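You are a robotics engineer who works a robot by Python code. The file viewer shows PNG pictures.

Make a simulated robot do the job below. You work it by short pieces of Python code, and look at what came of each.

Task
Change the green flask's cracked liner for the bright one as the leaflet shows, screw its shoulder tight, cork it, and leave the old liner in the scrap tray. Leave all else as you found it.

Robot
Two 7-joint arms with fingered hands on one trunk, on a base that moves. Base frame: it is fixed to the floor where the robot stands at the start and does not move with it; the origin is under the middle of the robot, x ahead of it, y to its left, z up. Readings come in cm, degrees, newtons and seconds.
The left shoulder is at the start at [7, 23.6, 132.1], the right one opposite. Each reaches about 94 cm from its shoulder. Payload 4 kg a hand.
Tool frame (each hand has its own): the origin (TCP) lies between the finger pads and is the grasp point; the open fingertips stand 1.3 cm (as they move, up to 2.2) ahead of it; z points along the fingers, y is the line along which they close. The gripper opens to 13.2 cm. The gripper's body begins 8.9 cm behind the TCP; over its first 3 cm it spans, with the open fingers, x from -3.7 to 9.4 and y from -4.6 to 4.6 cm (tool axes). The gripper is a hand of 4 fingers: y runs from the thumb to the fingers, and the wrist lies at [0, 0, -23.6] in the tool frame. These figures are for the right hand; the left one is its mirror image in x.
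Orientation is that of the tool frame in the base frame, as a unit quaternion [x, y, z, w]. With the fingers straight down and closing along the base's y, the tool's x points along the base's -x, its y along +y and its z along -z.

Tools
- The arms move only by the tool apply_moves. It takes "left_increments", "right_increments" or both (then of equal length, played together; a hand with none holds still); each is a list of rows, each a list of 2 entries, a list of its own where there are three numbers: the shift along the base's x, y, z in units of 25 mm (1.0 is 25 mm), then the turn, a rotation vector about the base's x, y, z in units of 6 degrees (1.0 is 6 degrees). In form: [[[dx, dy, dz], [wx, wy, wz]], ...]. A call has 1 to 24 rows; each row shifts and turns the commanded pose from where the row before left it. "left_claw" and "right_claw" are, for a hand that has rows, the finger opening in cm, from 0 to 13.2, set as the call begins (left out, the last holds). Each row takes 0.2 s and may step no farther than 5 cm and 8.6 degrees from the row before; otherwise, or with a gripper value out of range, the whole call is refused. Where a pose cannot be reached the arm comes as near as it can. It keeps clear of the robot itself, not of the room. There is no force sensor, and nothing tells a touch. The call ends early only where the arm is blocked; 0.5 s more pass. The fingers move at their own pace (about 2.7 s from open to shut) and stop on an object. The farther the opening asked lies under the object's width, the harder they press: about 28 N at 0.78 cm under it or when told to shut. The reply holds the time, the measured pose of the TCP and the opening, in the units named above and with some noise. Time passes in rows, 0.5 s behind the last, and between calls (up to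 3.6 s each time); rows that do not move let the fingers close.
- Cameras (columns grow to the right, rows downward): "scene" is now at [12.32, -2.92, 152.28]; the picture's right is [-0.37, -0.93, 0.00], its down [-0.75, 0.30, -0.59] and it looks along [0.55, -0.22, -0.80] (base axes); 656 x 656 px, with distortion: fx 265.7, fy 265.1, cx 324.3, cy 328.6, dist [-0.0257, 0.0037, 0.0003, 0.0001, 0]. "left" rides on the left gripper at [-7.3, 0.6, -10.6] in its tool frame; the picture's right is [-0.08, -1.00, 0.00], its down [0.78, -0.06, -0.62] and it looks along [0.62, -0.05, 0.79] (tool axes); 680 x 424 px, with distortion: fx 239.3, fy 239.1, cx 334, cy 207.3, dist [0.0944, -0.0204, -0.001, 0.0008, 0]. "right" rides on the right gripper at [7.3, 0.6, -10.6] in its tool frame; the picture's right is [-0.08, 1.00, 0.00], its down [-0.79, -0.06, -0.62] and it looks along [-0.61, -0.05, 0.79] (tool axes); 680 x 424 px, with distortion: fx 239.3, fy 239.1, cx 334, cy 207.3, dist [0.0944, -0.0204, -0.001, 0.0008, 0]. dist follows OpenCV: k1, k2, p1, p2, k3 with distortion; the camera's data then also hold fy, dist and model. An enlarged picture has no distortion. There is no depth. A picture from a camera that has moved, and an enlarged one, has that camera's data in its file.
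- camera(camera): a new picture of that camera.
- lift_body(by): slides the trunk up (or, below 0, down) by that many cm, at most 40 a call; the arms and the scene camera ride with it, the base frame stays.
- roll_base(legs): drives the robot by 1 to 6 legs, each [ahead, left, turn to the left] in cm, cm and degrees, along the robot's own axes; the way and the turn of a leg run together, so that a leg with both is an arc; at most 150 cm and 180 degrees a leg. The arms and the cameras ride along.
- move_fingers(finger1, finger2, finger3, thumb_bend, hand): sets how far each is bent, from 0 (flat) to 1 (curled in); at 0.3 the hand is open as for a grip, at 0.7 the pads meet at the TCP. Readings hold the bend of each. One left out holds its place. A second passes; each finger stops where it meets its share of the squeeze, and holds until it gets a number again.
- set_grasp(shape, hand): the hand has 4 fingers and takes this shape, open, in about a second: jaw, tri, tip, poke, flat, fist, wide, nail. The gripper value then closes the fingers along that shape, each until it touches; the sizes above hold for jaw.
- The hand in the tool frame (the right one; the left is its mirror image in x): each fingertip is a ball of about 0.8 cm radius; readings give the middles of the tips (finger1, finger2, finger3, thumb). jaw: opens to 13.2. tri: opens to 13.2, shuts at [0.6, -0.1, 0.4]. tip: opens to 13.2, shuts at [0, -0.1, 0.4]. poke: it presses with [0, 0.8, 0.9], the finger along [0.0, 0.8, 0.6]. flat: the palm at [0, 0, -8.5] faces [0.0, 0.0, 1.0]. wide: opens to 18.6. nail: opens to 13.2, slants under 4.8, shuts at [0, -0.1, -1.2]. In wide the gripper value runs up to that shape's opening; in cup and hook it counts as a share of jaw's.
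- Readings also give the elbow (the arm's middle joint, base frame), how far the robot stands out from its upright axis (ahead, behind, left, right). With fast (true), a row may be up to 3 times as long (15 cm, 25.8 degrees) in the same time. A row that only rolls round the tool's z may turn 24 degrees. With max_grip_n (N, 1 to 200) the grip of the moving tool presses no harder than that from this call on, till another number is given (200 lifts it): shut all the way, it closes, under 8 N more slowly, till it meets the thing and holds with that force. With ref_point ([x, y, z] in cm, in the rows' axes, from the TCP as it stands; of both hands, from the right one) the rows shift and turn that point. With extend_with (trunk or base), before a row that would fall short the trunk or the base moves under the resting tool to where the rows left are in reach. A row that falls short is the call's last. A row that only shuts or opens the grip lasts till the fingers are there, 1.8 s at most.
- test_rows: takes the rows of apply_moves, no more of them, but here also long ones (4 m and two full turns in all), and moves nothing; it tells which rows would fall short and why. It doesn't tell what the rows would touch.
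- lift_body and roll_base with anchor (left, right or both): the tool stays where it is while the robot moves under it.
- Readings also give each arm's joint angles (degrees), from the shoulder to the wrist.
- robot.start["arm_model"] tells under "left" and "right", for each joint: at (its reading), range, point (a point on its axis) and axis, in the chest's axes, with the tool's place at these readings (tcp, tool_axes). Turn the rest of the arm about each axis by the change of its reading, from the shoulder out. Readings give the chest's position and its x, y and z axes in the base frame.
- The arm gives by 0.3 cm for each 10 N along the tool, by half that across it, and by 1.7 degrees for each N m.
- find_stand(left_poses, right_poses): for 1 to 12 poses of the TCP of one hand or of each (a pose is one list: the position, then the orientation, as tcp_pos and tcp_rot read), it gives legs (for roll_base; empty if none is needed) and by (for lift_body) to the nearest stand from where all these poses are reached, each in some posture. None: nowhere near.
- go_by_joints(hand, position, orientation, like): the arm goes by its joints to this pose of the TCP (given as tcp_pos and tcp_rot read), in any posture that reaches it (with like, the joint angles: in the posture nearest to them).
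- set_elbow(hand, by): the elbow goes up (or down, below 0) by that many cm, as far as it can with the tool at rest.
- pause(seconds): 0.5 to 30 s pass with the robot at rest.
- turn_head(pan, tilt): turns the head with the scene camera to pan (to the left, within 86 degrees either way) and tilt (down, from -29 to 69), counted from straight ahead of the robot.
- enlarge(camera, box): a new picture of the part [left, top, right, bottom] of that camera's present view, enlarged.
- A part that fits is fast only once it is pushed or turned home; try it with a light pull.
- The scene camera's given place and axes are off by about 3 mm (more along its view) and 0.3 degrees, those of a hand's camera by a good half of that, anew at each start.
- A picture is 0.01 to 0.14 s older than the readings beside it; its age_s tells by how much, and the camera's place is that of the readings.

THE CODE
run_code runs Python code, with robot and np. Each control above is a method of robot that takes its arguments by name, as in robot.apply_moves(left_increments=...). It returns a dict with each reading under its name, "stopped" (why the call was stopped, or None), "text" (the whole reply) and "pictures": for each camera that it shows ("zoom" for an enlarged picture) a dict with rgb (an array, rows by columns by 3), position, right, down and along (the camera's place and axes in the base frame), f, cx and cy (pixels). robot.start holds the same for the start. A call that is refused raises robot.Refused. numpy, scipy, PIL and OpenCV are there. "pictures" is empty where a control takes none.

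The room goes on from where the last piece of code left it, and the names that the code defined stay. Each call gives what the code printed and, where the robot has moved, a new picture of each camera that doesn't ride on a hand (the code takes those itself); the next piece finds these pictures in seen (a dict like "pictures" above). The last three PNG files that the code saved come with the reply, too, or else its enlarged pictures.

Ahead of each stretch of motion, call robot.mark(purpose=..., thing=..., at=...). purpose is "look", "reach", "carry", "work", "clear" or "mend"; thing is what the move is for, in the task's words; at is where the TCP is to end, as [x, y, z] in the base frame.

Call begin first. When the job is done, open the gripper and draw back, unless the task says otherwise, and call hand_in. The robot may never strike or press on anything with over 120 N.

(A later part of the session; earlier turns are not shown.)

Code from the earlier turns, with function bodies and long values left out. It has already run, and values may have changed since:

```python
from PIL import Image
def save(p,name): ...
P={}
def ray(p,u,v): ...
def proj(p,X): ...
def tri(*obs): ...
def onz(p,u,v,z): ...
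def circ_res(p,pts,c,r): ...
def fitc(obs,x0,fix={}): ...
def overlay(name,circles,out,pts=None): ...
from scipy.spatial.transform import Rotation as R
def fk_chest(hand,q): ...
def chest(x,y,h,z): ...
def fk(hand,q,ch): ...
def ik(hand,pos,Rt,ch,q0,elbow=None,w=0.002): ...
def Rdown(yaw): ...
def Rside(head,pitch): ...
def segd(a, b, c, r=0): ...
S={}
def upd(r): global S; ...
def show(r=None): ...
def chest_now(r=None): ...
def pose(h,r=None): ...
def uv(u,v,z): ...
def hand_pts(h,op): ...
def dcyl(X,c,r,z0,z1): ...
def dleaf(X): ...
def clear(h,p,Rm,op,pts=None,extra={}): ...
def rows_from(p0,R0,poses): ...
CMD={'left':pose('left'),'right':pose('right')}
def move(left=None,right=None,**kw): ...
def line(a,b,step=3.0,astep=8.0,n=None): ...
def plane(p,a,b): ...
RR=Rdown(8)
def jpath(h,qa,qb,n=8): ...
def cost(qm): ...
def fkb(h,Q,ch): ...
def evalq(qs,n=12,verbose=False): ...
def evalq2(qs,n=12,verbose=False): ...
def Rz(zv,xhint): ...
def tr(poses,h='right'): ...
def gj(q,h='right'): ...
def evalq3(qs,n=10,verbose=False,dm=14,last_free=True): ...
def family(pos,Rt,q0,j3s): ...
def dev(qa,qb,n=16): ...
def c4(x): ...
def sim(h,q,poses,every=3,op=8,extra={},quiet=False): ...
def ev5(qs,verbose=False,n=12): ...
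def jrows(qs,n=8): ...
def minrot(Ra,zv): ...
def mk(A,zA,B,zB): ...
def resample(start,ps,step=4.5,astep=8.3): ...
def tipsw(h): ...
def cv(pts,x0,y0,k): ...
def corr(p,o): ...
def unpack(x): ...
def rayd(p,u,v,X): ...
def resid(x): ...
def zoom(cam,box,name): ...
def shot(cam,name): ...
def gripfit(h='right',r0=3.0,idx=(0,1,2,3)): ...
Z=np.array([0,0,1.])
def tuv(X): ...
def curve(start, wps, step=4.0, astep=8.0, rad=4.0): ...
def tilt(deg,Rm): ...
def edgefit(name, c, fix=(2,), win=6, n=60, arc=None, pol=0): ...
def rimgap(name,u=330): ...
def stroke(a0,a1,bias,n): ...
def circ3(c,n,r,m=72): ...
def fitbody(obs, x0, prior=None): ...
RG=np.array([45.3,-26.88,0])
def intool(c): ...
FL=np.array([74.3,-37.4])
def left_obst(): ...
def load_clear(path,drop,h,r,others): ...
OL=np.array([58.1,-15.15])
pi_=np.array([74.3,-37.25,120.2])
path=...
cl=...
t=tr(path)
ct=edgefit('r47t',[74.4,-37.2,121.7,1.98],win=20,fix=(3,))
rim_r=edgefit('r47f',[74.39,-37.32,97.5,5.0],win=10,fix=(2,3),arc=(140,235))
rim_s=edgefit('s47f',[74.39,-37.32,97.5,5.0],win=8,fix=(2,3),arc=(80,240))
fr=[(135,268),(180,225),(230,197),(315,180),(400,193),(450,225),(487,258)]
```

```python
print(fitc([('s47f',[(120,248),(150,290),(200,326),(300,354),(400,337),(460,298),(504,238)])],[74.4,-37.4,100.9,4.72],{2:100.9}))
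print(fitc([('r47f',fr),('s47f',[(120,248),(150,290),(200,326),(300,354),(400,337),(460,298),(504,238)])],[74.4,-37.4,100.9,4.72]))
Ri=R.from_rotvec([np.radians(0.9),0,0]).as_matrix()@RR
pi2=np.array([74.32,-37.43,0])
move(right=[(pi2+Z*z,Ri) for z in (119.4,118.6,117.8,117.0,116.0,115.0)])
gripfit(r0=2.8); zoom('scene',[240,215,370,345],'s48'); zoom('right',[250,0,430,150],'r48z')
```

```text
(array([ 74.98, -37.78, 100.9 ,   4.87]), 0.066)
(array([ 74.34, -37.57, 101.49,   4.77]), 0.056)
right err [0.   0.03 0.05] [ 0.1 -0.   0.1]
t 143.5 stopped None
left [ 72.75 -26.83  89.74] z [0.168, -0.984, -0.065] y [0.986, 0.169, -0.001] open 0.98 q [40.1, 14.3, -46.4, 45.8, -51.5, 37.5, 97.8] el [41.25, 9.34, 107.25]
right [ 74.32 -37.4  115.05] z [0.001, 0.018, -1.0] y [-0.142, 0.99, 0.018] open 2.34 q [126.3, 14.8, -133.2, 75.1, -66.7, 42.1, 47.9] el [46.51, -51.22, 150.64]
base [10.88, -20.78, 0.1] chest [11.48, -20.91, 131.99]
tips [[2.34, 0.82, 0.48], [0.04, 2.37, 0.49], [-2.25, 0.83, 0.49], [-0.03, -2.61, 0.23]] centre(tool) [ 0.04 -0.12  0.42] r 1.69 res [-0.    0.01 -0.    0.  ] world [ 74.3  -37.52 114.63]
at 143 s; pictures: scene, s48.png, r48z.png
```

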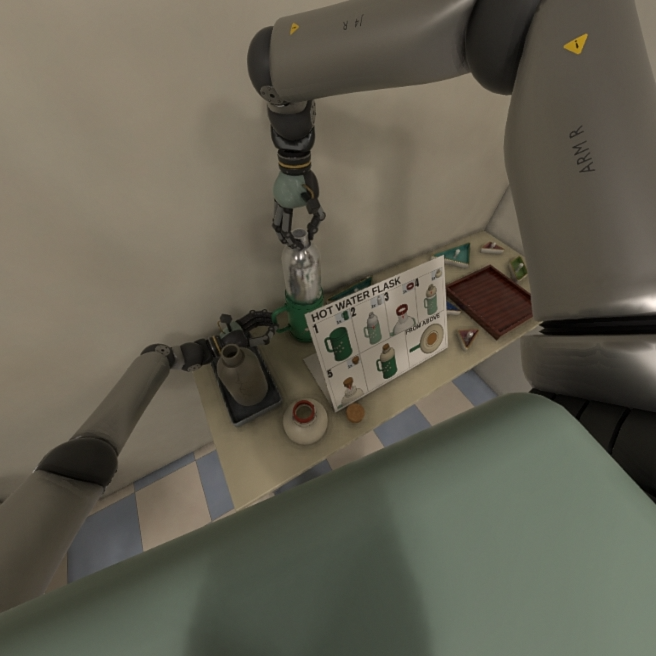

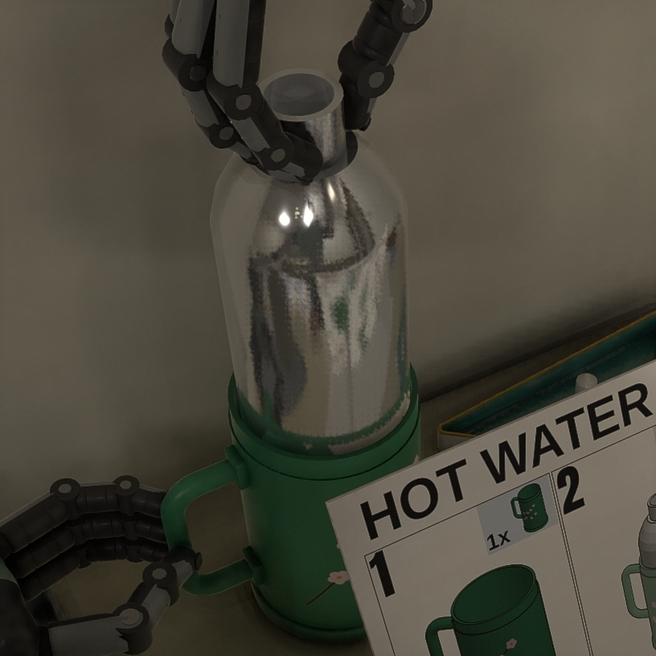

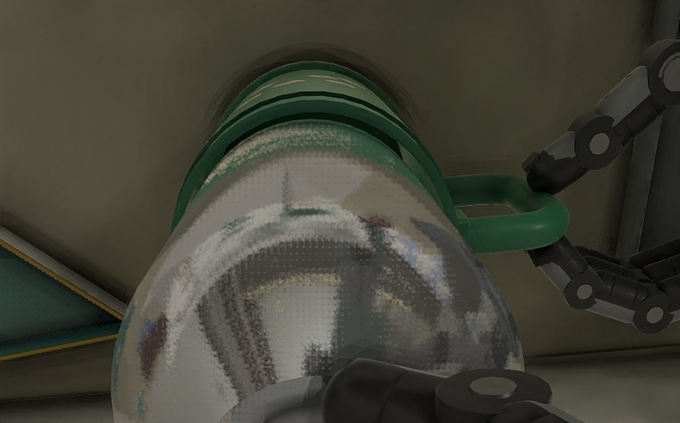

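```python
move(right=[(pi2+Z*z,Ri) for z in (113,110.8,108.6,106.4,104.5,103.2,102.5,102.1)])
gripfit(r0=2.8); zoom('right',[230,70,450,270],'r49z'); print(edgefit('r49z',[74.3,-37.35,103.6,1.98],win=14,fix=(3,)))
```

```text
right err [0.14 0.21 0.15] [ 0.1 -0.2  0.1]
t 145.4 stopped None
left [ 72.72 -26.82  89.74] z [0.168, -0.984, -0.065] y [0.986, 0.169, -0.001] open 0.98 q [40.0, 14.4, -46.4, 45.9, -51.5, 37.5, 97.9] el [41.57, 9.22, 107.37]
right [ 74.46 -37.22 102.25] z [0.003, 0.018, -1.0] y [-0.142, 0.99, 0.018] open 2.34 q [110.9, 18.7, -126.9, 76.0, -64.2, 26.4, 49.4] el [49.83, -53.04, 142.1]
base [10.88, -20.78, 0.1] chest [11.46, -20.9, 131.95]
tips [[2.34, 0.82, 0.48], [0.04, 2.37, 0.49], [-2.25, 0.83, 0.49], [-0.03, -2.61, 0.23]] centre(tool) [ 0.04 -0.12  0.42] r 1.69 res [-0.    0.01 -0.    0.  ] world [ 74.44 -37.34 101.83]
(array([ 74.34, -37.38, 103.59,   1.98]), 60, 0.001)
at 145 s; pictures: scene, r49z.png
```

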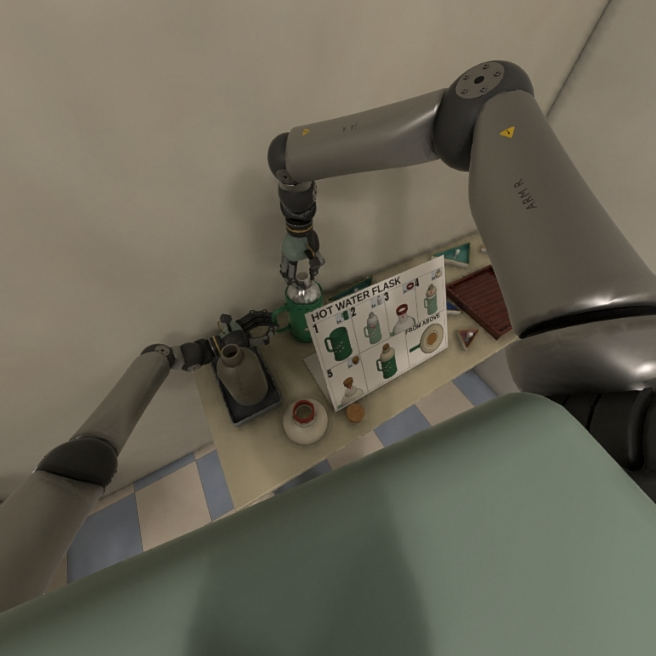

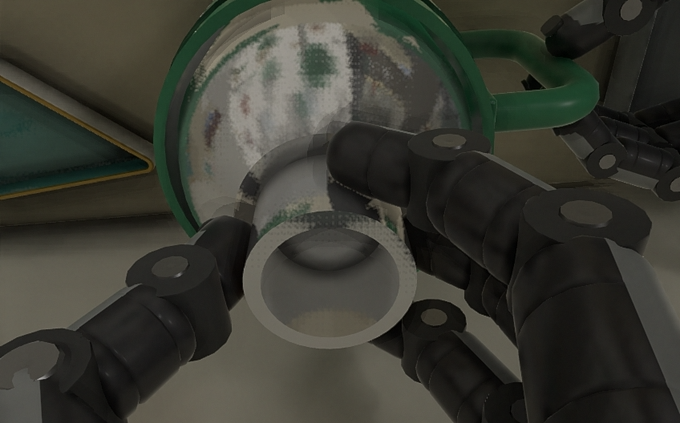

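```python
move(right=[(pi2+Z*101.85,Ri)])
robot.mark(purpose='clear',thing='bright liner',at=(pi2+Z*107).round(1).tolist())
move(right=[(pi2+Z*102.15,Ri)]*2,right_claw=7.2)
zoom('right',[230,70,450,270],'r50z'); print(edgefit('r50z',[74.3,-37.35,103.6,1.98],win=20,fix=(3,)))
path=line(CMD['right'],(pi2+Z*106,RR),step=2)
path+=curve(path[-1],[(np.array([72,-34,111.5]),RR),(uv(53,-34.5,111),RR),(RG+Z*100,RR),(RG+Z*92.2,RR)],step=4.0)
ch=chest_now(); sim('right',S['right_joint angles'],path,op=7.2,extra=dict(old=(OL,4.8,80,99.7),oldneck=(OL,2,80,102.7)),quiet=True)
print(tr(path).split('\n')[0])
```

```text
right err [0.19 0.2  0.35] [ 0.2 -0.3  0. ]
t 146.0 stopped None
left [ 72.71 -26.82  89.74] z [0.168, -0.984, -0.065] y [0.986, 0.169, -0.001] open 0.98 q [40.1, 14.3, -46.5, 45.8, -51.5, 37.5, 97.9] el [41.28, 9.27, 107.24]
right [ 74.51 -37.23 102.2 ] z [0.005, 0.018, -1.0] y [-0.14, 0.99, 0.018] open 2.35 q [110.8, 18.6, -126.9, 75.8, -64.1, 26.4, 49.3] el [50.39, -53.05, 142.15]
base [10.88, -20.78, 0.1] chest [11.41, -20.9, 131.95]
right err [-0.05  0.1   0.13] [ 0.2 -0.3  0. ]
t 146.9 stopped None
left [ 72.72 -26.83  89.74] z [0.165, -0.984, -0.064] y [0.986, 0.166, -0.001] open 0.98 q [40.0, 14.3, -46.4, 45.9, -51.5, 37.5, 97.9] el [41.68, 9.38, 106.78]
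right [ 74.27 -37.33 102.28] z [0.005, 0.018, -1.0] y [-0.14, 0.99, 0.018] open 2.77 q [110.9, 18.7, -126.8, 76.2, -64.3, 26.4, 49.4] el [50.14, -52.76, 142.54]
base [10.87, -20.78, 0.1] chest [11.45, -20.9, 131.94]
(array([ 74.26, -37.28, 103.57,   1.98]), 60, 0.008)
worst {'wall': 5.8, 'leaf': 2.5, 'flask': 1.1, 'liner': 4.1, 'table': 7.9, 'old': 5.4, 'oldneck': 6.0} err 0.02
every row is in reach
at 147 s; pictures: scene, r50z.png
```

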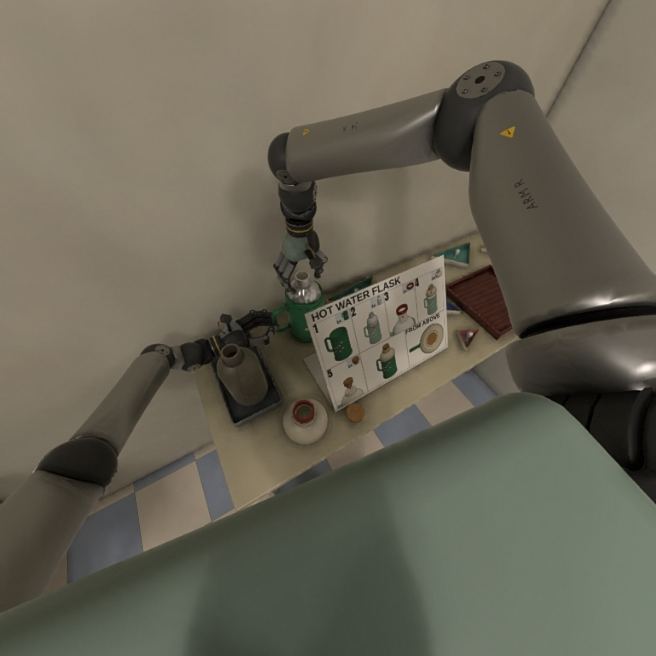

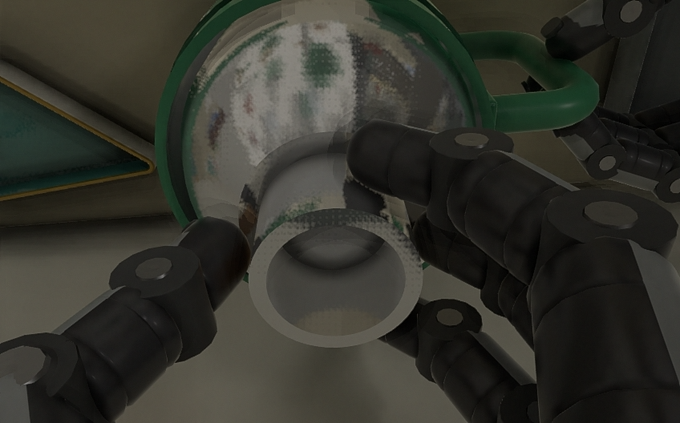

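```python
r=robot.camera(camera='scene'); print(r.get('right_opening'))
robot.mark(purpose='reach',thing='red ring',at=[45.3,-27,89.3])
move(right=path,right_claw=7.2)
zoom('right',[230,40,450,240],'r51z'); c=edgefit('r51z',[45.2,-27.1,89.24,2.6],win=14,fix=(2,3),arc=(-90,100))[0]; c2=edgefit('r51z',[45.2,-27.1,89.24,2.1],win=12,fix=(2,))[0]; print(c,c2); overlay('r51z',[c,c2],'o1.png')
```

```text
None
right err [-0.02  0.12  0.13] [0.2 0.  0. ]
t 151.3 stopped None
left [ 72.72 -26.8   89.75] z [0.17, -0.983, -0.063] y [0.985, 0.171, -0.002] open 0.99 q [40.3, 14.2, -46.7, 45.3, -51.4, 37.8, 97.7] el [41.37, 9.28, 107.39]
right [ 45.28 -26.76  92.33] z [-0.0, 0.004, -1.0] y [-0.14, 0.99, 0.004] open 7.2 q [101.6, 14.7, -120.0, 127.4, -61.5, -6.9, 100.3] el [51.66, -50.28, 137.2]
base [10.87, -20.78, 0.1] chest [11.29, -20.74, 132.04]
[ 45.   -26.92  89.24   2.6 ] [ 45.23 -27.14  89.24   2.29]
at 151 s; pictures: scene, r51z.png, o1.png
```

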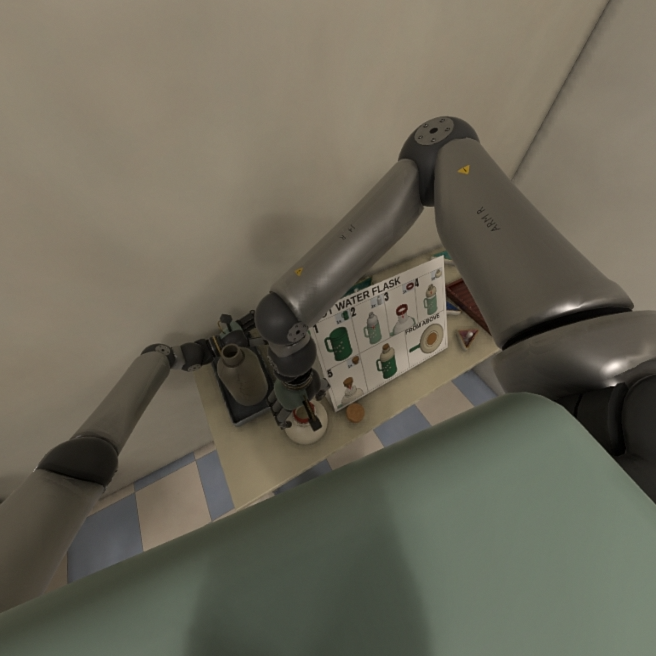

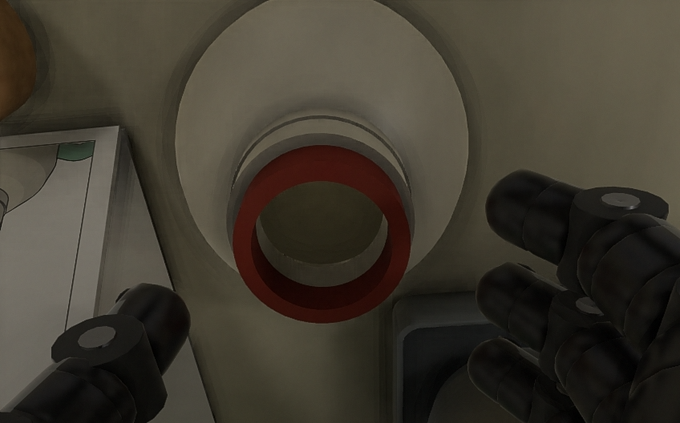

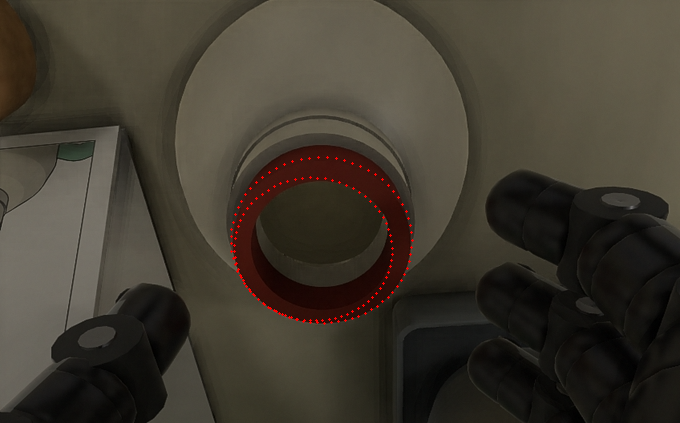

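```python
pg=np.array([45.08,-27.0,89.15])
move(right=[(pg+Z*dz,RR) for dz in (1.6,0.5,0)])
move(right=[CMD['right']]*5,right_claw=0.0,max_grip_n=10)
gripfit(r0=3.3)
robot.mark(purpose='carry',thing='red ring',at=[74.3,-37.3,101.9])
move(right=[(pg+Z*dz,RR) for dz in (0.4,1.2,2.5)])
gripfit(r0=3.3); zoom('right',[230,70,450,270],'r52z')
```

```text
right err [0.08 0.18 0.08] [0.2 0.  0. ]
t 152.3 stopped None
left [ 72.71 -26.8   89.75] z [0.17, -0.983, -0.063] y [0.985, 0.171, -0.002] open 0.99 q [40.2, 14.2, -46.7, 45.4, -51.4, 37.8, 97.7] el [41.37, 9.28, 107.39]
right [ 45.16 -26.82  89.23] z [-0.0, 0.004, -1.0] y [-0.14, 0.99, 0.004] open 7.2 q [97.6, 14.0, -122.4, 124.8, -60.2, -10.8, 98.1] el [52.23, -50.08, 134.96]
base [10.87, -20.78, 0.1] chest [11.29, -20.74, 132.04]
right err [0.06 0.16 0.09] [0.2 0.  0. ]
t 154.8 stopped None
left [ 72.71 -26.8   89.75] z [0.173, -0.983, -0.064] y [0.985, 0.173, -0.0] open 0.99 q [40.2, 14.2, -46.7, 45.4, -51.5, 37.8, 97.7] el [41.37, 9.28, 107.39]
right [ 45.14 -26.84  89.24] z [-0.0, 0.004, -1.0] y [-0.14, 0.99, 0.004] open 4.14 q [97.7, 14.0, -122.4, 124.9, -60.2, -10.8, 98.2] el [52.19, -50.12, 134.88]
base [10.87, -20.78, 0.1] chest [11.29, -20.74, 132.04]
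tips [[2.29, 1.95, 0.5], [0.06, 2.99, 0.52], [-2.32, 1.94, 0.53], [-0.04, -3.44, 0.27]] centre(tool) [-0.01 -0.24  0.46] r 2.4 res [-0.02  0.03 -0.02  0.01] world [ 45.18 -27.07  88.78]
right err [0.13 0.15 0.08] [ 0.2 -0.1  0. ]
t 155.9 stopped None
left [ 72.71 -26.8   89.75] z [0.173, -0.983, -0.064] y [0.985, 0.173, -0.0] open 0.99 q [40.4, 14.0, -47.1, 44.7, -51.4, 38.3, 97.5] el [41.61, 8.97, 107.51]
right [ 45.21 -26.85  91.73] z [0.002, 0.004, -1.0] y [-0.14, 0.99, 0.004] open 4.11 q [100.8, 14.8, -120.9, 127.1, -61.0, -8.1, 99.7] el [51.85, -50.23, 137.23]
base [10.87, -20.78, 0.1] chest [11.42, -20.77, 132.32]
tips [[2.29, 1.95, 0.5], [0.06, 2.99, 0.52], [-2.32, 1.94, 0.53], [-0.04, -3.44, 0.27]] centre(tool) [-0.01 -0.24  0.46] r 2.4 res [-0.02  0.03 -0.02  0.01] world [ 45.25 -27.08  91.27]
at 156 s; pictures: scene, r52z.png
```

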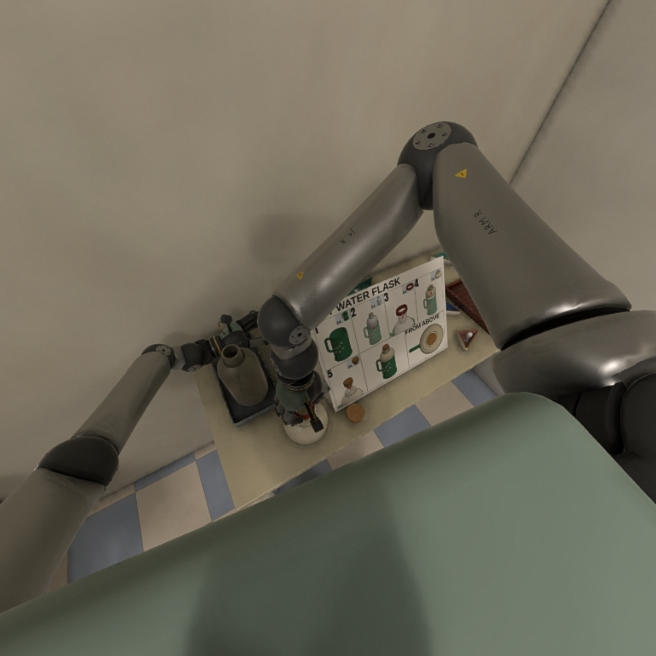

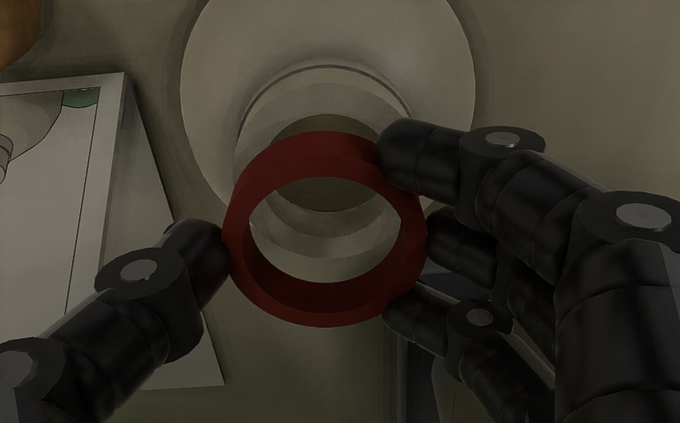

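```python
ph=np.array([74.15,-37.12,105.6])
path=curve(CMD['right'],[(pg+Z*11,RR),(uv(53,-34,111.5),RR),(np.array([72.5,-35,111.5]),RR),(ph+Z*2,RR),(ph,RR)],step=3.8,rad=3.5)
sim('right',S['right_joint angles'],path,op=5,extra=dict(old=(OL,4.8,80,99.7),oldneck=(OL,2,80,102.7)),quiet=True)
t=tr(path); print(t.split('\n')[0])
if 'every row' in t:
    move(right=path); gripfit(r0=3.3); zoom('right',[270,100,400,240],'r53z'); zoom('scene',[278,250,326,298],'s53')
    for n in ('r53z','s53'): Image.fromarray(np.clip(P[n]['rgb']*1.8,0,255).astype(np.uint8)).save(n+'.png')
```

```text
worst {'wall': 6.0, 'leaf': 3.6, 'flask': 0.1, 'liner': 4.5, 'table': 11.0, 'old': 6.0, 'oldneck': 6.8} err 0.02
every row is in reach
right err [0.11 0.02 0.11] [0.2 0.  0. ]
t 159.1 stopped None
left [ 72.71 -26.8   89.75] z [0.169, -0.984, -0.064] y [0.986, 0.169, -0.001] open 0.99 q [39.9, 14.4, -46.2, 46.2, -51.5, 37.3, 98.0] el [41.45, 9.41, 107.14]
right [ 74.26 -37.1  105.71] z [-0.0, 0.004, -1.0] y [-0.14, 0.99, 0.004] open 4.09 q [114.9, 17.4, -127.6, 75.9, -66.4, 29.9, 49.2] el [49.33, -51.93, 144.7]
base [10.88, -20.78, 0.1] chest [11.44, -20.77, 131.88]
tips [[2.29, 1.95, 0.5], [0.06, 2.99, 0.52], [-2.32, 1.94, 0.53], [-0.04, -3.44, 0.27]] centre(tool) [-0.01 -0.24  0.46] r 2.4 res [-0.02  0.03 -0.02  0.01] world [ 74.3  -37.33 105.25]
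at 159 s; pictures: scene, r53z.png, s53.png
```

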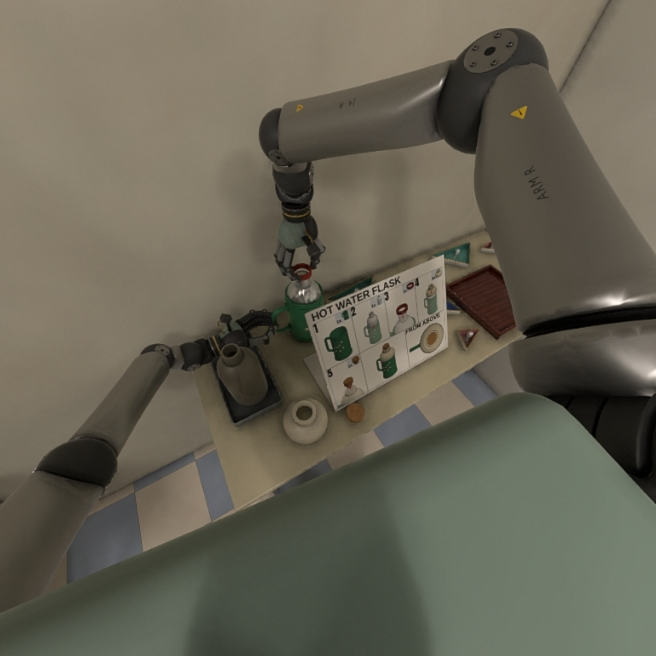

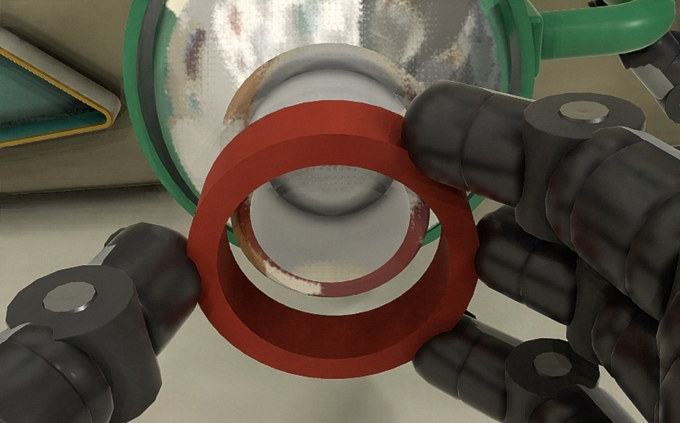

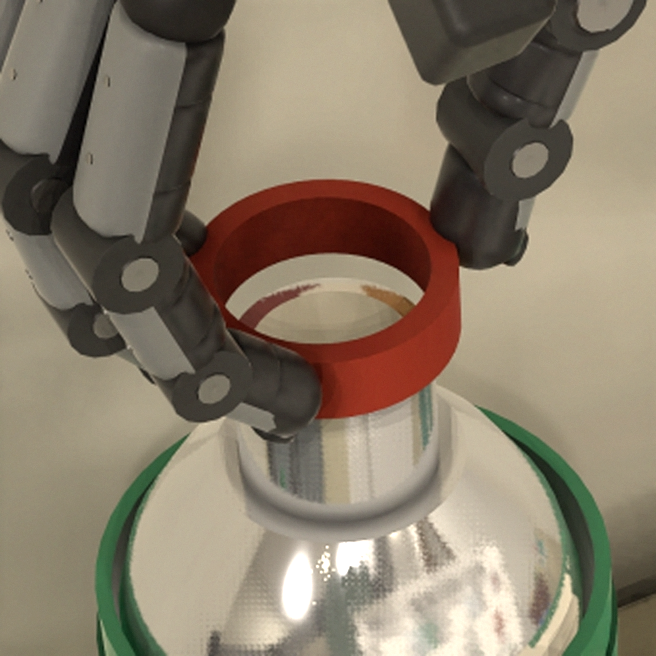

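```python
for n in ('r53z','s53'):
    q=dict(P[n]); q['rgb']=np.clip(q['rgb']*1.8,0,255).astype(np.uint8); P[n+'b']=q
ro=edgefit('r53zb',[74.3,-37.3,105.7,2.6],win=12,fix=(2,),arc=(-110,60))[0]; ri=edgefit('r53zb',[74.3,-37.3,105.7,2.1],win=10,fix=(2,),arc=(130,260))[0]
rb=edgefit('r53zb',[74.3,-37.3,104.3,2.1],win=10,fix=(2,),arc=(-60,70))[0]; rob=edgefit('r53zb',[74.3,-37.3,104.3,2.6],win=10,fix=(2,3),arc=(160,250))[0]
ln=edgefit('r53zb',[74.26,-37.3,103.6,1.98],win=8,fix=(2,3),arc=(-70,85))[0]
print(ro,ri,rb,rob,ln); overlay('r53zb',[ro,rb,ln],'o1.png')
so=edgefit('s53b',[74.3,-37.3,105.7,2.6],win=10,fix=(2,),arc=(-90,60))[0]; si=edgefit('s53b',[74.3,-37.3,105.7,2.1],win=8,fix=(2,))[0]
sn=fitc([('s53b',[(240,322),(270,293),(328,278),(385,287),(418,305)])],[74.3,-37.3,103.6,1.98],{2:103.6,3:1.98})[0]
sb=fitc([('s53b',[(228,303),(262,271),(330,253),(390,265),(424,291)])],[74.3,-37.3,104.3,2.1],{2:104.3})[0]
print(so,si,sb,sn); overlay('s53b',[so,si,sn,sb],'o2.png')
```

```text
[ 74.17 -37.14 105.7    2.52] [ 74.17 -37.14 105.7    2.01] [ 74.19 -37.13 104.3    2.02] [ 74.26 -37.11 104.3    2.6 ] [ 74.27 -37.2  103.6    1.98]
[ 74.27 -37.24 105.7    2.56] [ 74.25 -37.24 105.7    2.05] [ 74.23 -37.26 104.3    2.05] [ 74.37 -37.35 103.6    1.98]
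at 159 s; pictures: o1.png, o2.png
```

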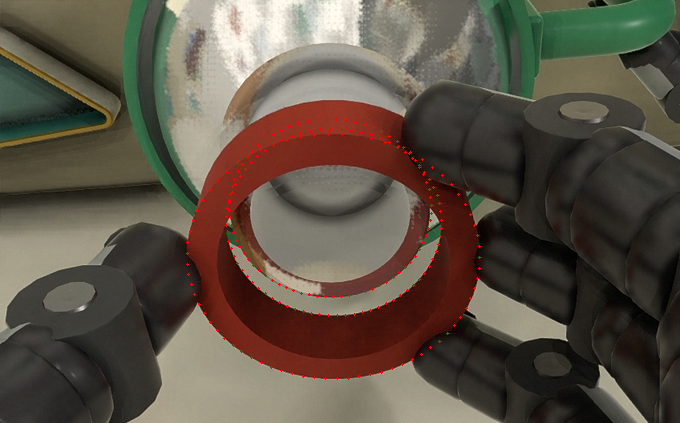

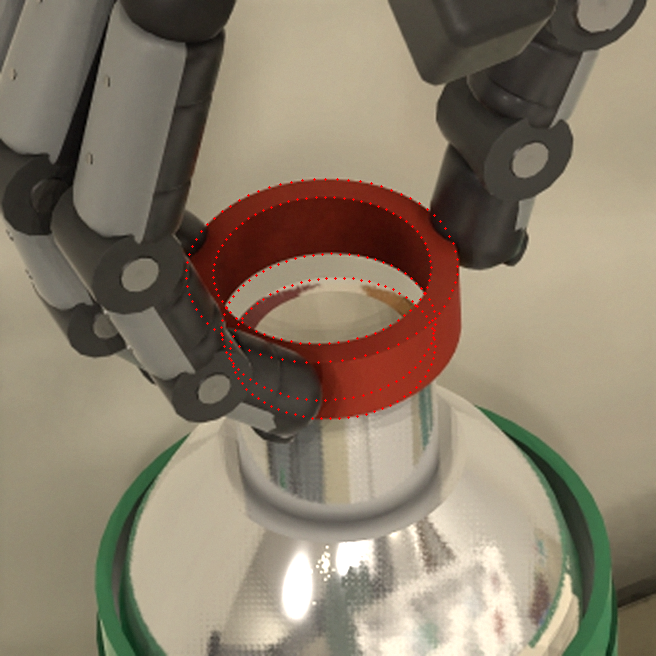

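```python
ph2=np.array([74.16,-37.18,0])
move(right=[(ph2+Z*z,RR) for z in (105.25,104.95,104.7,104.45,104.2)])
gripfit(r0=3.3); zoom('right',[270,100,400,240],'r54z'); zoom('scene',[278,252,326,300],'s54')
for n in ('r54z','s54'): Image.fromarray(np.clip(P[n]['rgb']*1.8,0,255).astype(np.uint8)).save(n+'.png')
```

```text
right err [0.04 0.09 0.07] [0.2 0.  0. ]
t 160.6 stopped None
left [ 72.72 -26.8   89.74] z [0.169, -0.984, -0.064] y [0.986, 0.169, -0.001] open 1.01 q [40.0, 14.4, -46.2, 46.2, -51.5, 37.3, 97.9] el [41.45, 9.41, 107.14]
right [ 74.2  -37.09 104.27] z [-0.0, 0.004, -1.0] y [-0.14, 0.99, 0.004] open 4.07 q [113.4, 17.5, -127.5, 76.1, -65.6, 28.4, 49.7] el [49.59, -52.34, 143.78]
base [10.87, -20.78, 0.1] chest [11.47, -20.78, 131.88]
tips [[2.29, 1.95, 0.5], [0.06, 2.99, 0.52], [-2.32, 1.94, 0.53], [-0.04, -3.44, 0.27]] centre(tool) [-0.01 -0.24  0.46] r 2.4 res [-0.02  0.03 -0.02  0.01] world [ 74.24 -37.32 103.81]
at 161 s; pictures: scene, r54z.png, s54.png
```

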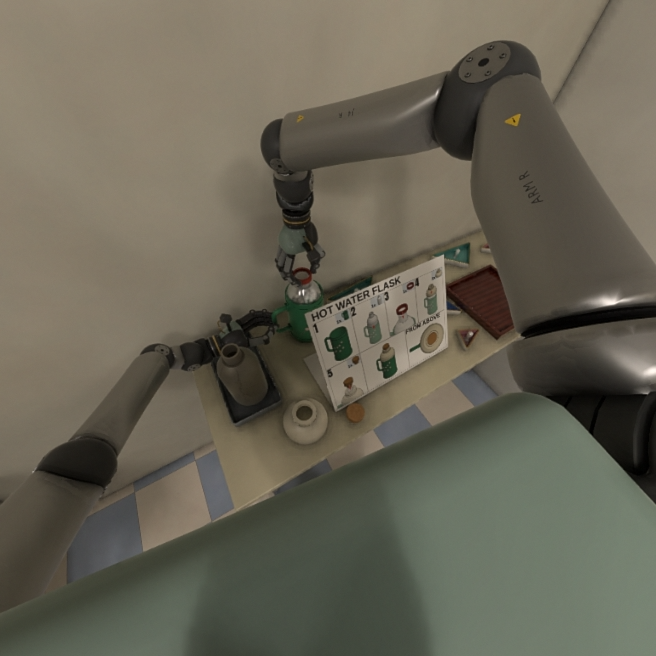

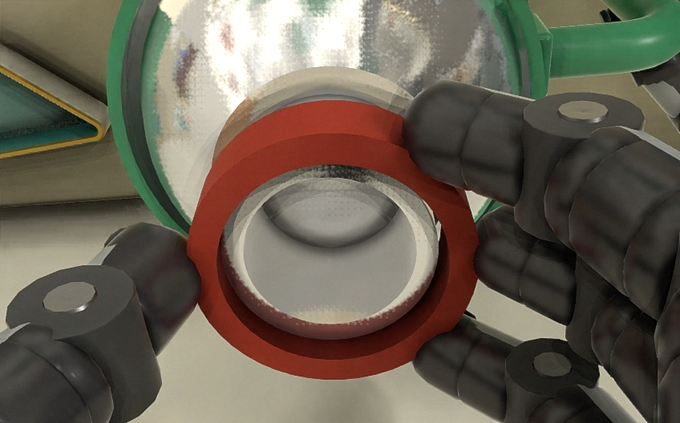

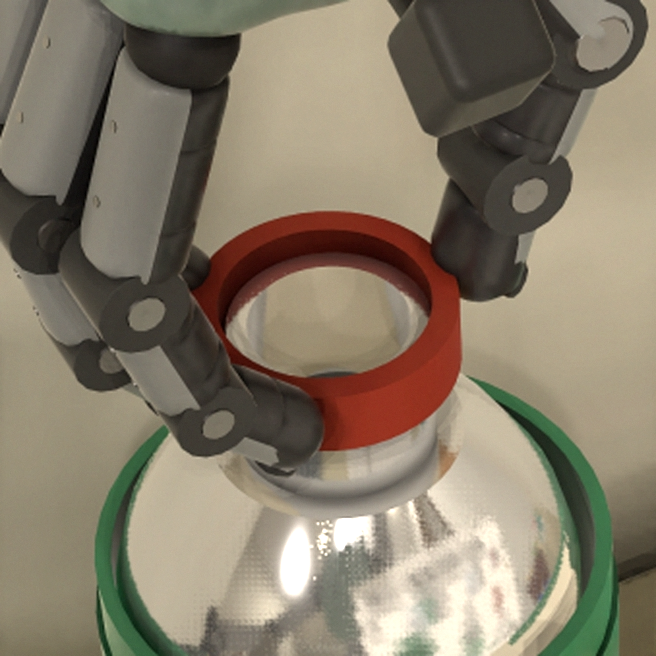

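```python
ph2=np.array([74.17,-37.22,0])
move(right=[(ph2+Z*z,RR) for z in (103.6,103.0,102.4,102.05,101.8)])
gripfit(r0=3.3)
robot.mark(purpose='clear',thing='red ring',at=(ph2+Z*107).round(1).tolist())
move(right=[CMD['right']],right_claw=7.8)
zoom('right',[230,70,450,270],'r55z'); zoom('scene',[268,255,348,335],'s55f')
print('ring',edgefit('s55f',[74.3,-37.3,102.0,2.58],win=8,fix=(0,1)),'liner',edgefit('r55z',[74.3,-37.3,103.6,1.98],win=14,fix=(3,)))
```

```text
right err [0.12 0.14 0.46] [ 0.2 -0.1 -0.2]
t 162.0 stopped None
left [ 72.69 -26.79  89.75] z [0.171, -0.983, -0.066] y [0.985, 0.171, -0.0] open 1.0 q [40.1, 14.3, -46.5, 45.6, -51.5, 37.6, 97.8] el [41.46, 9.35, 107.22]
right [ 74.29 -37.08 102.26] z [0.002, 0.004, -1.0] y [-0.136, 0.991, 0.004] open 4.07 q [110.1, 18.2, -125.7, 75.2, -65.9, 25.5, 48.9] el [50.49, -52.75, 141.87]
base [10.87, -20.78, 0.1] chest [11.38, -20.69, 132.0]
tips [[2.29, 1.95, 0.5], [0.06, 2.99, 0.52], [-2.32, 1.94, 0.53], [-0.04, -3.44, 0.27]] centre(tool) [-0.01 -0.24  0.46] r 2.4 res [-0.02  0.03 -0.02  0.01] world [ 74.33 -37.31 101.8 ]
right err [0.18 0.   0.12] [ 0.1  0.  -0.1]
t 164.4 stopped None
left [ 72.72 -26.8   89.75] z [0.169, -0.984, -0.064] y [0.986, 0.169, -0.001] open 1.0 q [40.1, 14.3, -46.4, 45.8, -51.5, 37.5, 97.8] el [41.33, 9.19, 107.4]
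right [ 74.35 -37.22 101.92] z [-0.0, 0.002, -1.0] y [-0.138, 0.99, 0.002] open 7.83 q [109.9, 18.3, -125.8, 75.5, -65.7, 25.2, 49.1] el [50.53, -52.74, 141.71]
base [10.87, -20.78, 0.1] chest [11.45, -20.75, 131.92]
ring (array([ 74.3 , -37.3 , 102.18,   2.56]), 45, 0.021) liner (array([ 74.4 , -37.41, 103.56,   1.98]), 58, 0.002)
at 164 s; pictures: scene, r55z.png, s55f.png
```

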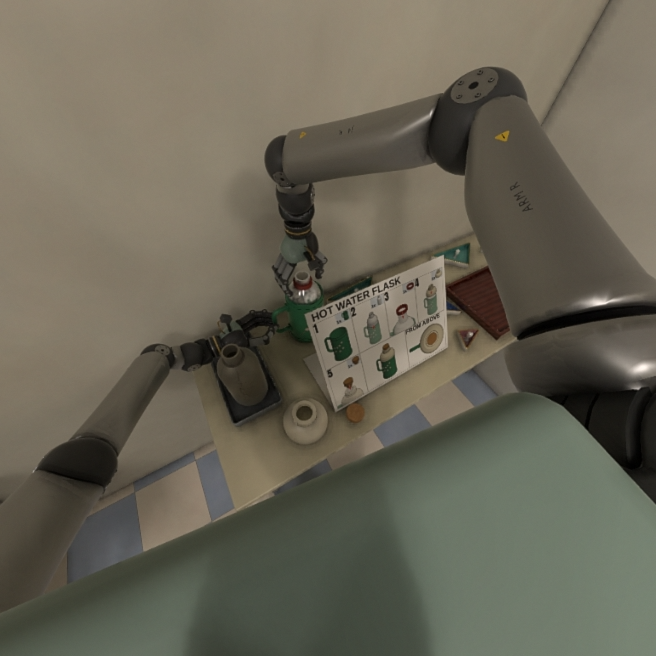

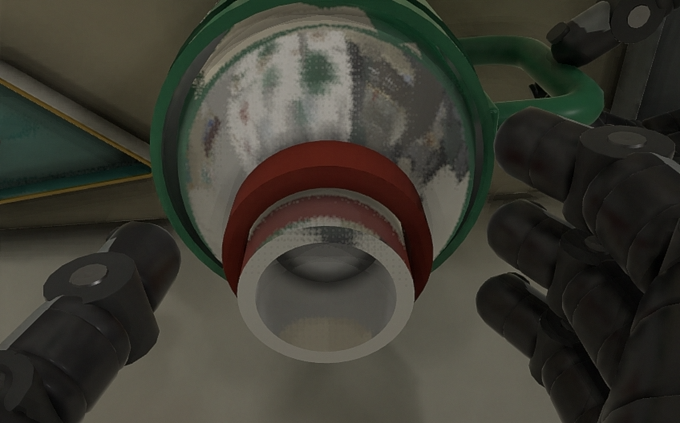

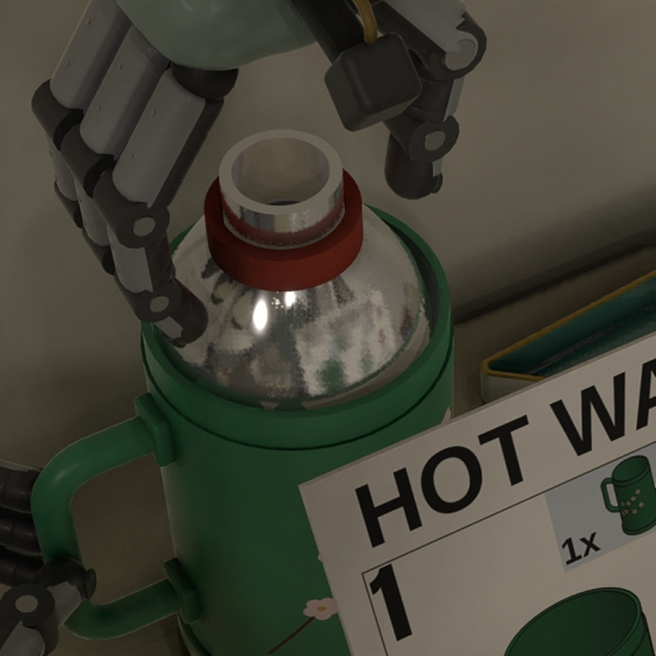

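```python
EX=dict(old=(OL,4.8,80,99.7),oldneck=(OL,2,80,102.7))
psh=np.array([45.12,-27.1,87.2]); R98=Rdown(98)
path=line(CMD['right'],(ph2+Z*106,RR),step=2.1)
path+=curve(path[-1],[(np.array([72,-34,112]),Rdown(20)),(uv(53,-34,112.5),Rdown(55)),(uv(42,-33,104),Rdown(80)),(psh+Z*4.5,R98)],step=4.0,astep=8.4)
ch=chest_now(); print(len(path)); sim('right',S['right_joint angles'],path,op=8.2,extra=EX,quiet=True)
t=tr(path); print(t.split('\n')[0])
if 'every row' in t:
    robot.mark(purpose='reach',thing="flask's shoulder",at=psh.tolist())
    move(right=path,right_claw=8.2); zoom('right',[230,30,450,230],'r56z')
    c=edgefit('r56z',[45.16,-27.13,87.84,2.92],win=14,fix=(3,)); print(c); overlay('r56z',[c[0]],'o1.png')
```

```text
15
worst {'wall': 5.9, 'leaf': 4.7, 'flask': 1.2, 'liner': 5.0, 'table': 7.4, 'old': 8.4, 'oldneck': 9.3} err 0.01
every row is in reach
right err [ 0.22 -0.04  0.13] [ 0.1  0.1 -0.3]
t 168.4 stopped None
left [ 72.72 -26.8   89.75] z [0.172, -0.983, -0.065] y [0.985, 0.173, -0.001] open 1.0 q [40.3, 14.2, -46.7, 45.3, -51.5, 37.8, 97.7] el [41.66, 9.12, 107.26]
right [ 45.34 -27.14  91.83] z [-0.002, 0.001, -1.0] y [-0.991, -0.134, 0.001] open 8.1 q [105.3, 12.7, -125.3, 127.6, -55.7, -6.3, 10.7] el [51.57, -49.67, 139.39]
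base [10.87, -20.78, 0.1] chest [11.41, -20.83, 132.15]
(array([ 45.13, -27.11,  87.8 ,   2.92]), 49, 0.004)
at 168 s; pictures: scene, r56z.png, o1.png
```

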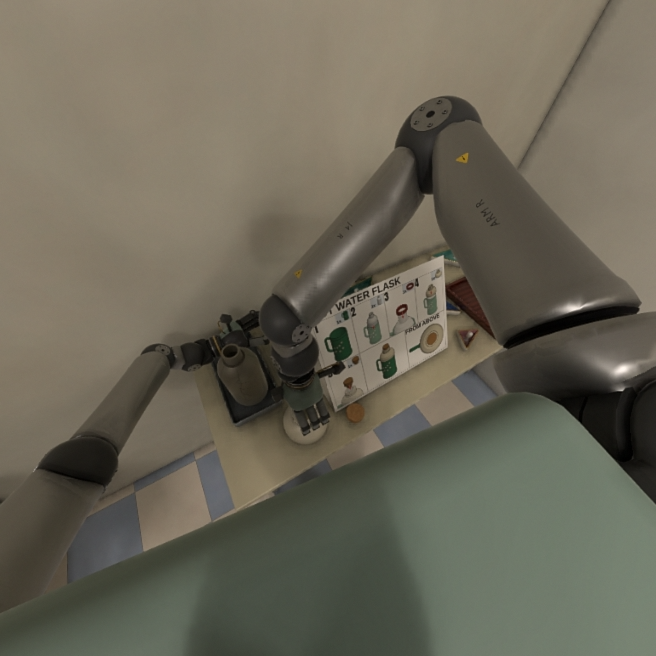

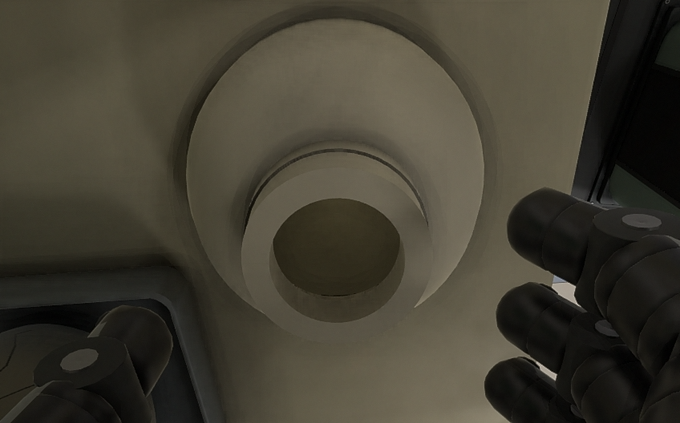

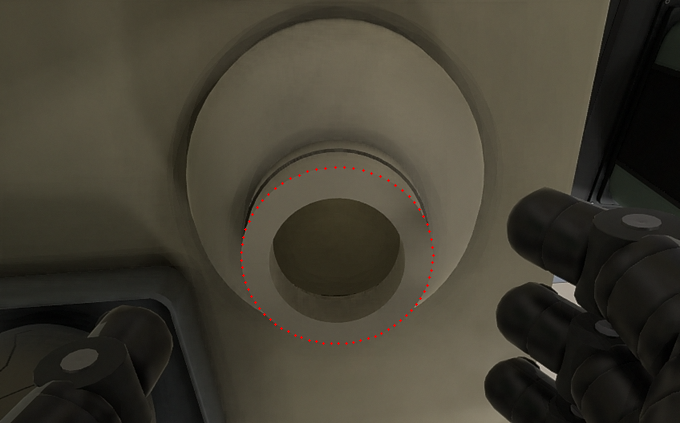

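```python
psh=np.array([45.0,-27.08,87.12])
move(right=[(psh+Z*dz,R98) for dz in (2.6,0.9,0)])
move(right=[CMD['right']]*5,right_claw=0.0,max_grip_n=200)
cg=gripfit(r0=3.6); zoom('right',[220,50,450,250],'r57z')
robot.mark(purpose='carry',thing="flask's shoulder",at=[74.3,-37.35,104.3])
pf=np.array([74.25,-37.38,0]); YS=205
path=[(psh+Z*dz,R98) for dz in (0.5,1.6)]
path+=curve(path[-1],[(uv(41,-32.3,110),Rdown(125)),(uv(50,-32.5,117.5),Rdown(150)),(pf+np.array([-1,1,116.5]),Rdown(198)),(pf+Z*113,Rdown(YS)),(pf+Z*107.3,Rdown(YS))],step=3.8,astep=8.4,rad=3.5)
print(len(path)); sim('right',S['right_joint angles'],path,op=6,extra=EX,quiet=True)
cl=load_clear(path[:-3],7.3,5,5.8,dict(EX,neck=(FL,2.6,80,103.6))); print(cl)
t=tr(path); print(t.split('\n')[0])
if 'every row' in t and min(cl.values())>1.8 and len(path)<=24:
    move(right=path); cg=gripfit(r0=3.6); zoom('scene',[262,240,352,330],'s58'); zoom('right',[220,10,450,250],'r58z')
```

```text
right err [0.09 0.06 0.08] [-0.1  0.1 -0.3]
t 169.4 stopped None
left [ 72.71 -26.79  89.75] z [0.172, -0.983, -0.065] y [0.985, 0.173, -0.001] open 1.0 q [40.2, 14.2, -46.7, 45.4, -51.5, 37.8, 97.7] el [41.66, 9.12, 107.26]
right [ 45.09 -27.02  87.2 ] z [-0.001, -0.002, -1.0] y [-0.991, -0.134, 0.002] open 8.1 q [99.0, 11.0, -128.5, 123.0, -53.8, -11.4, 7.8] el [52.32, -48.55, 135.52]
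base [10.87, -20.78, 0.1] chest [11.41, -20.83, 132.16]
right err [0.07 0.08 0.11] [ 0.1  0.1 -0.3]
t 172.1 stopped None
left [ 72.71 -26.79  89.75] z [0.172, -0.983, -0.065] y [0.985, 0.173, -0.001] open 1.0 q [40.2, 14.2, -46.7, 45.3, -51.5, 37.8, 97.7] el [41.66, 9.12, 107.26]
right [ 45.07 -27.    87.23] z [-0.002, 0.001, -1.0] y [-0.991, -0.134, 0.001] open 4.62 q [99.0, 11.0, -128.5, 123.1, -53.8, -11.3, 7.8] el [52.32, -48.55, 135.52]
base [10.87, -20.78, 0.1] chest [11.41, -20.82, 132.15]
tips [[2.31, 2.41, 0.55], [-0.01, 3.32, 0.52], [-2.3, 2.49, 0.41], [-0.02, -3.59, 0.27]] centre(tool) [-0.04 -0.13  0.44] r 2.66 res [ 0.   -0.01  0.   -0.  ] world [ 45.2  -26.94  86.79]
19
worst {'wall': 1.3, 'leaf': 4.0, 'flask': 0.9, 'liner': 5.3, 'table': 3.3, 'old': 8.3, 'oldneck': 10.8} err 0.03
{'left': 12.3, 'leaf': 2.1, 'old': 6.6, 'oldneck': 7.0, 'neck': 5.6}
every row is in reach
right err [0.07 0.14 0.14] [-0.1  0.1 -0.3]
t 176.6 stopped None
left [ 72.73 -26.79  89.75] z [0.169, -0.984, -0.064] y [0.986, 0.169, -0.001] open 1.03 q [40.1, 14.3, -46.5, 45.8, -51.5, 37.6, 97.8] el [41.44, 9.09, 107.38]
right [ 74.32 -37.24 107.44] z [-0.002, -0.002, -1.0] y [0.418, -0.908, 0.002] open 4.57 q [119.0, 15.6, -132.8, 77.2, -62.5, 34.2, -145.2] el [48.69, -51.38, 146.84]
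base [10.88, -20.78, 0.1] chest [11.44, -20.81, 131.95]
tips [[2.31, 2.41, 0.55], [-0.01, 3.32, 0.52], [-2.27, 2.41, 0.47], [-0.02, -3.59, 0.27]] centre(tool) [ 0.02 -0.14  0.45] r 2.64 res [-0.01  0.02 -0.01  0.  ] world [ 74.28 -37.1  106.99]
at 177 s; pictures: scene, r57z.png, s58.png, r58z.png
```

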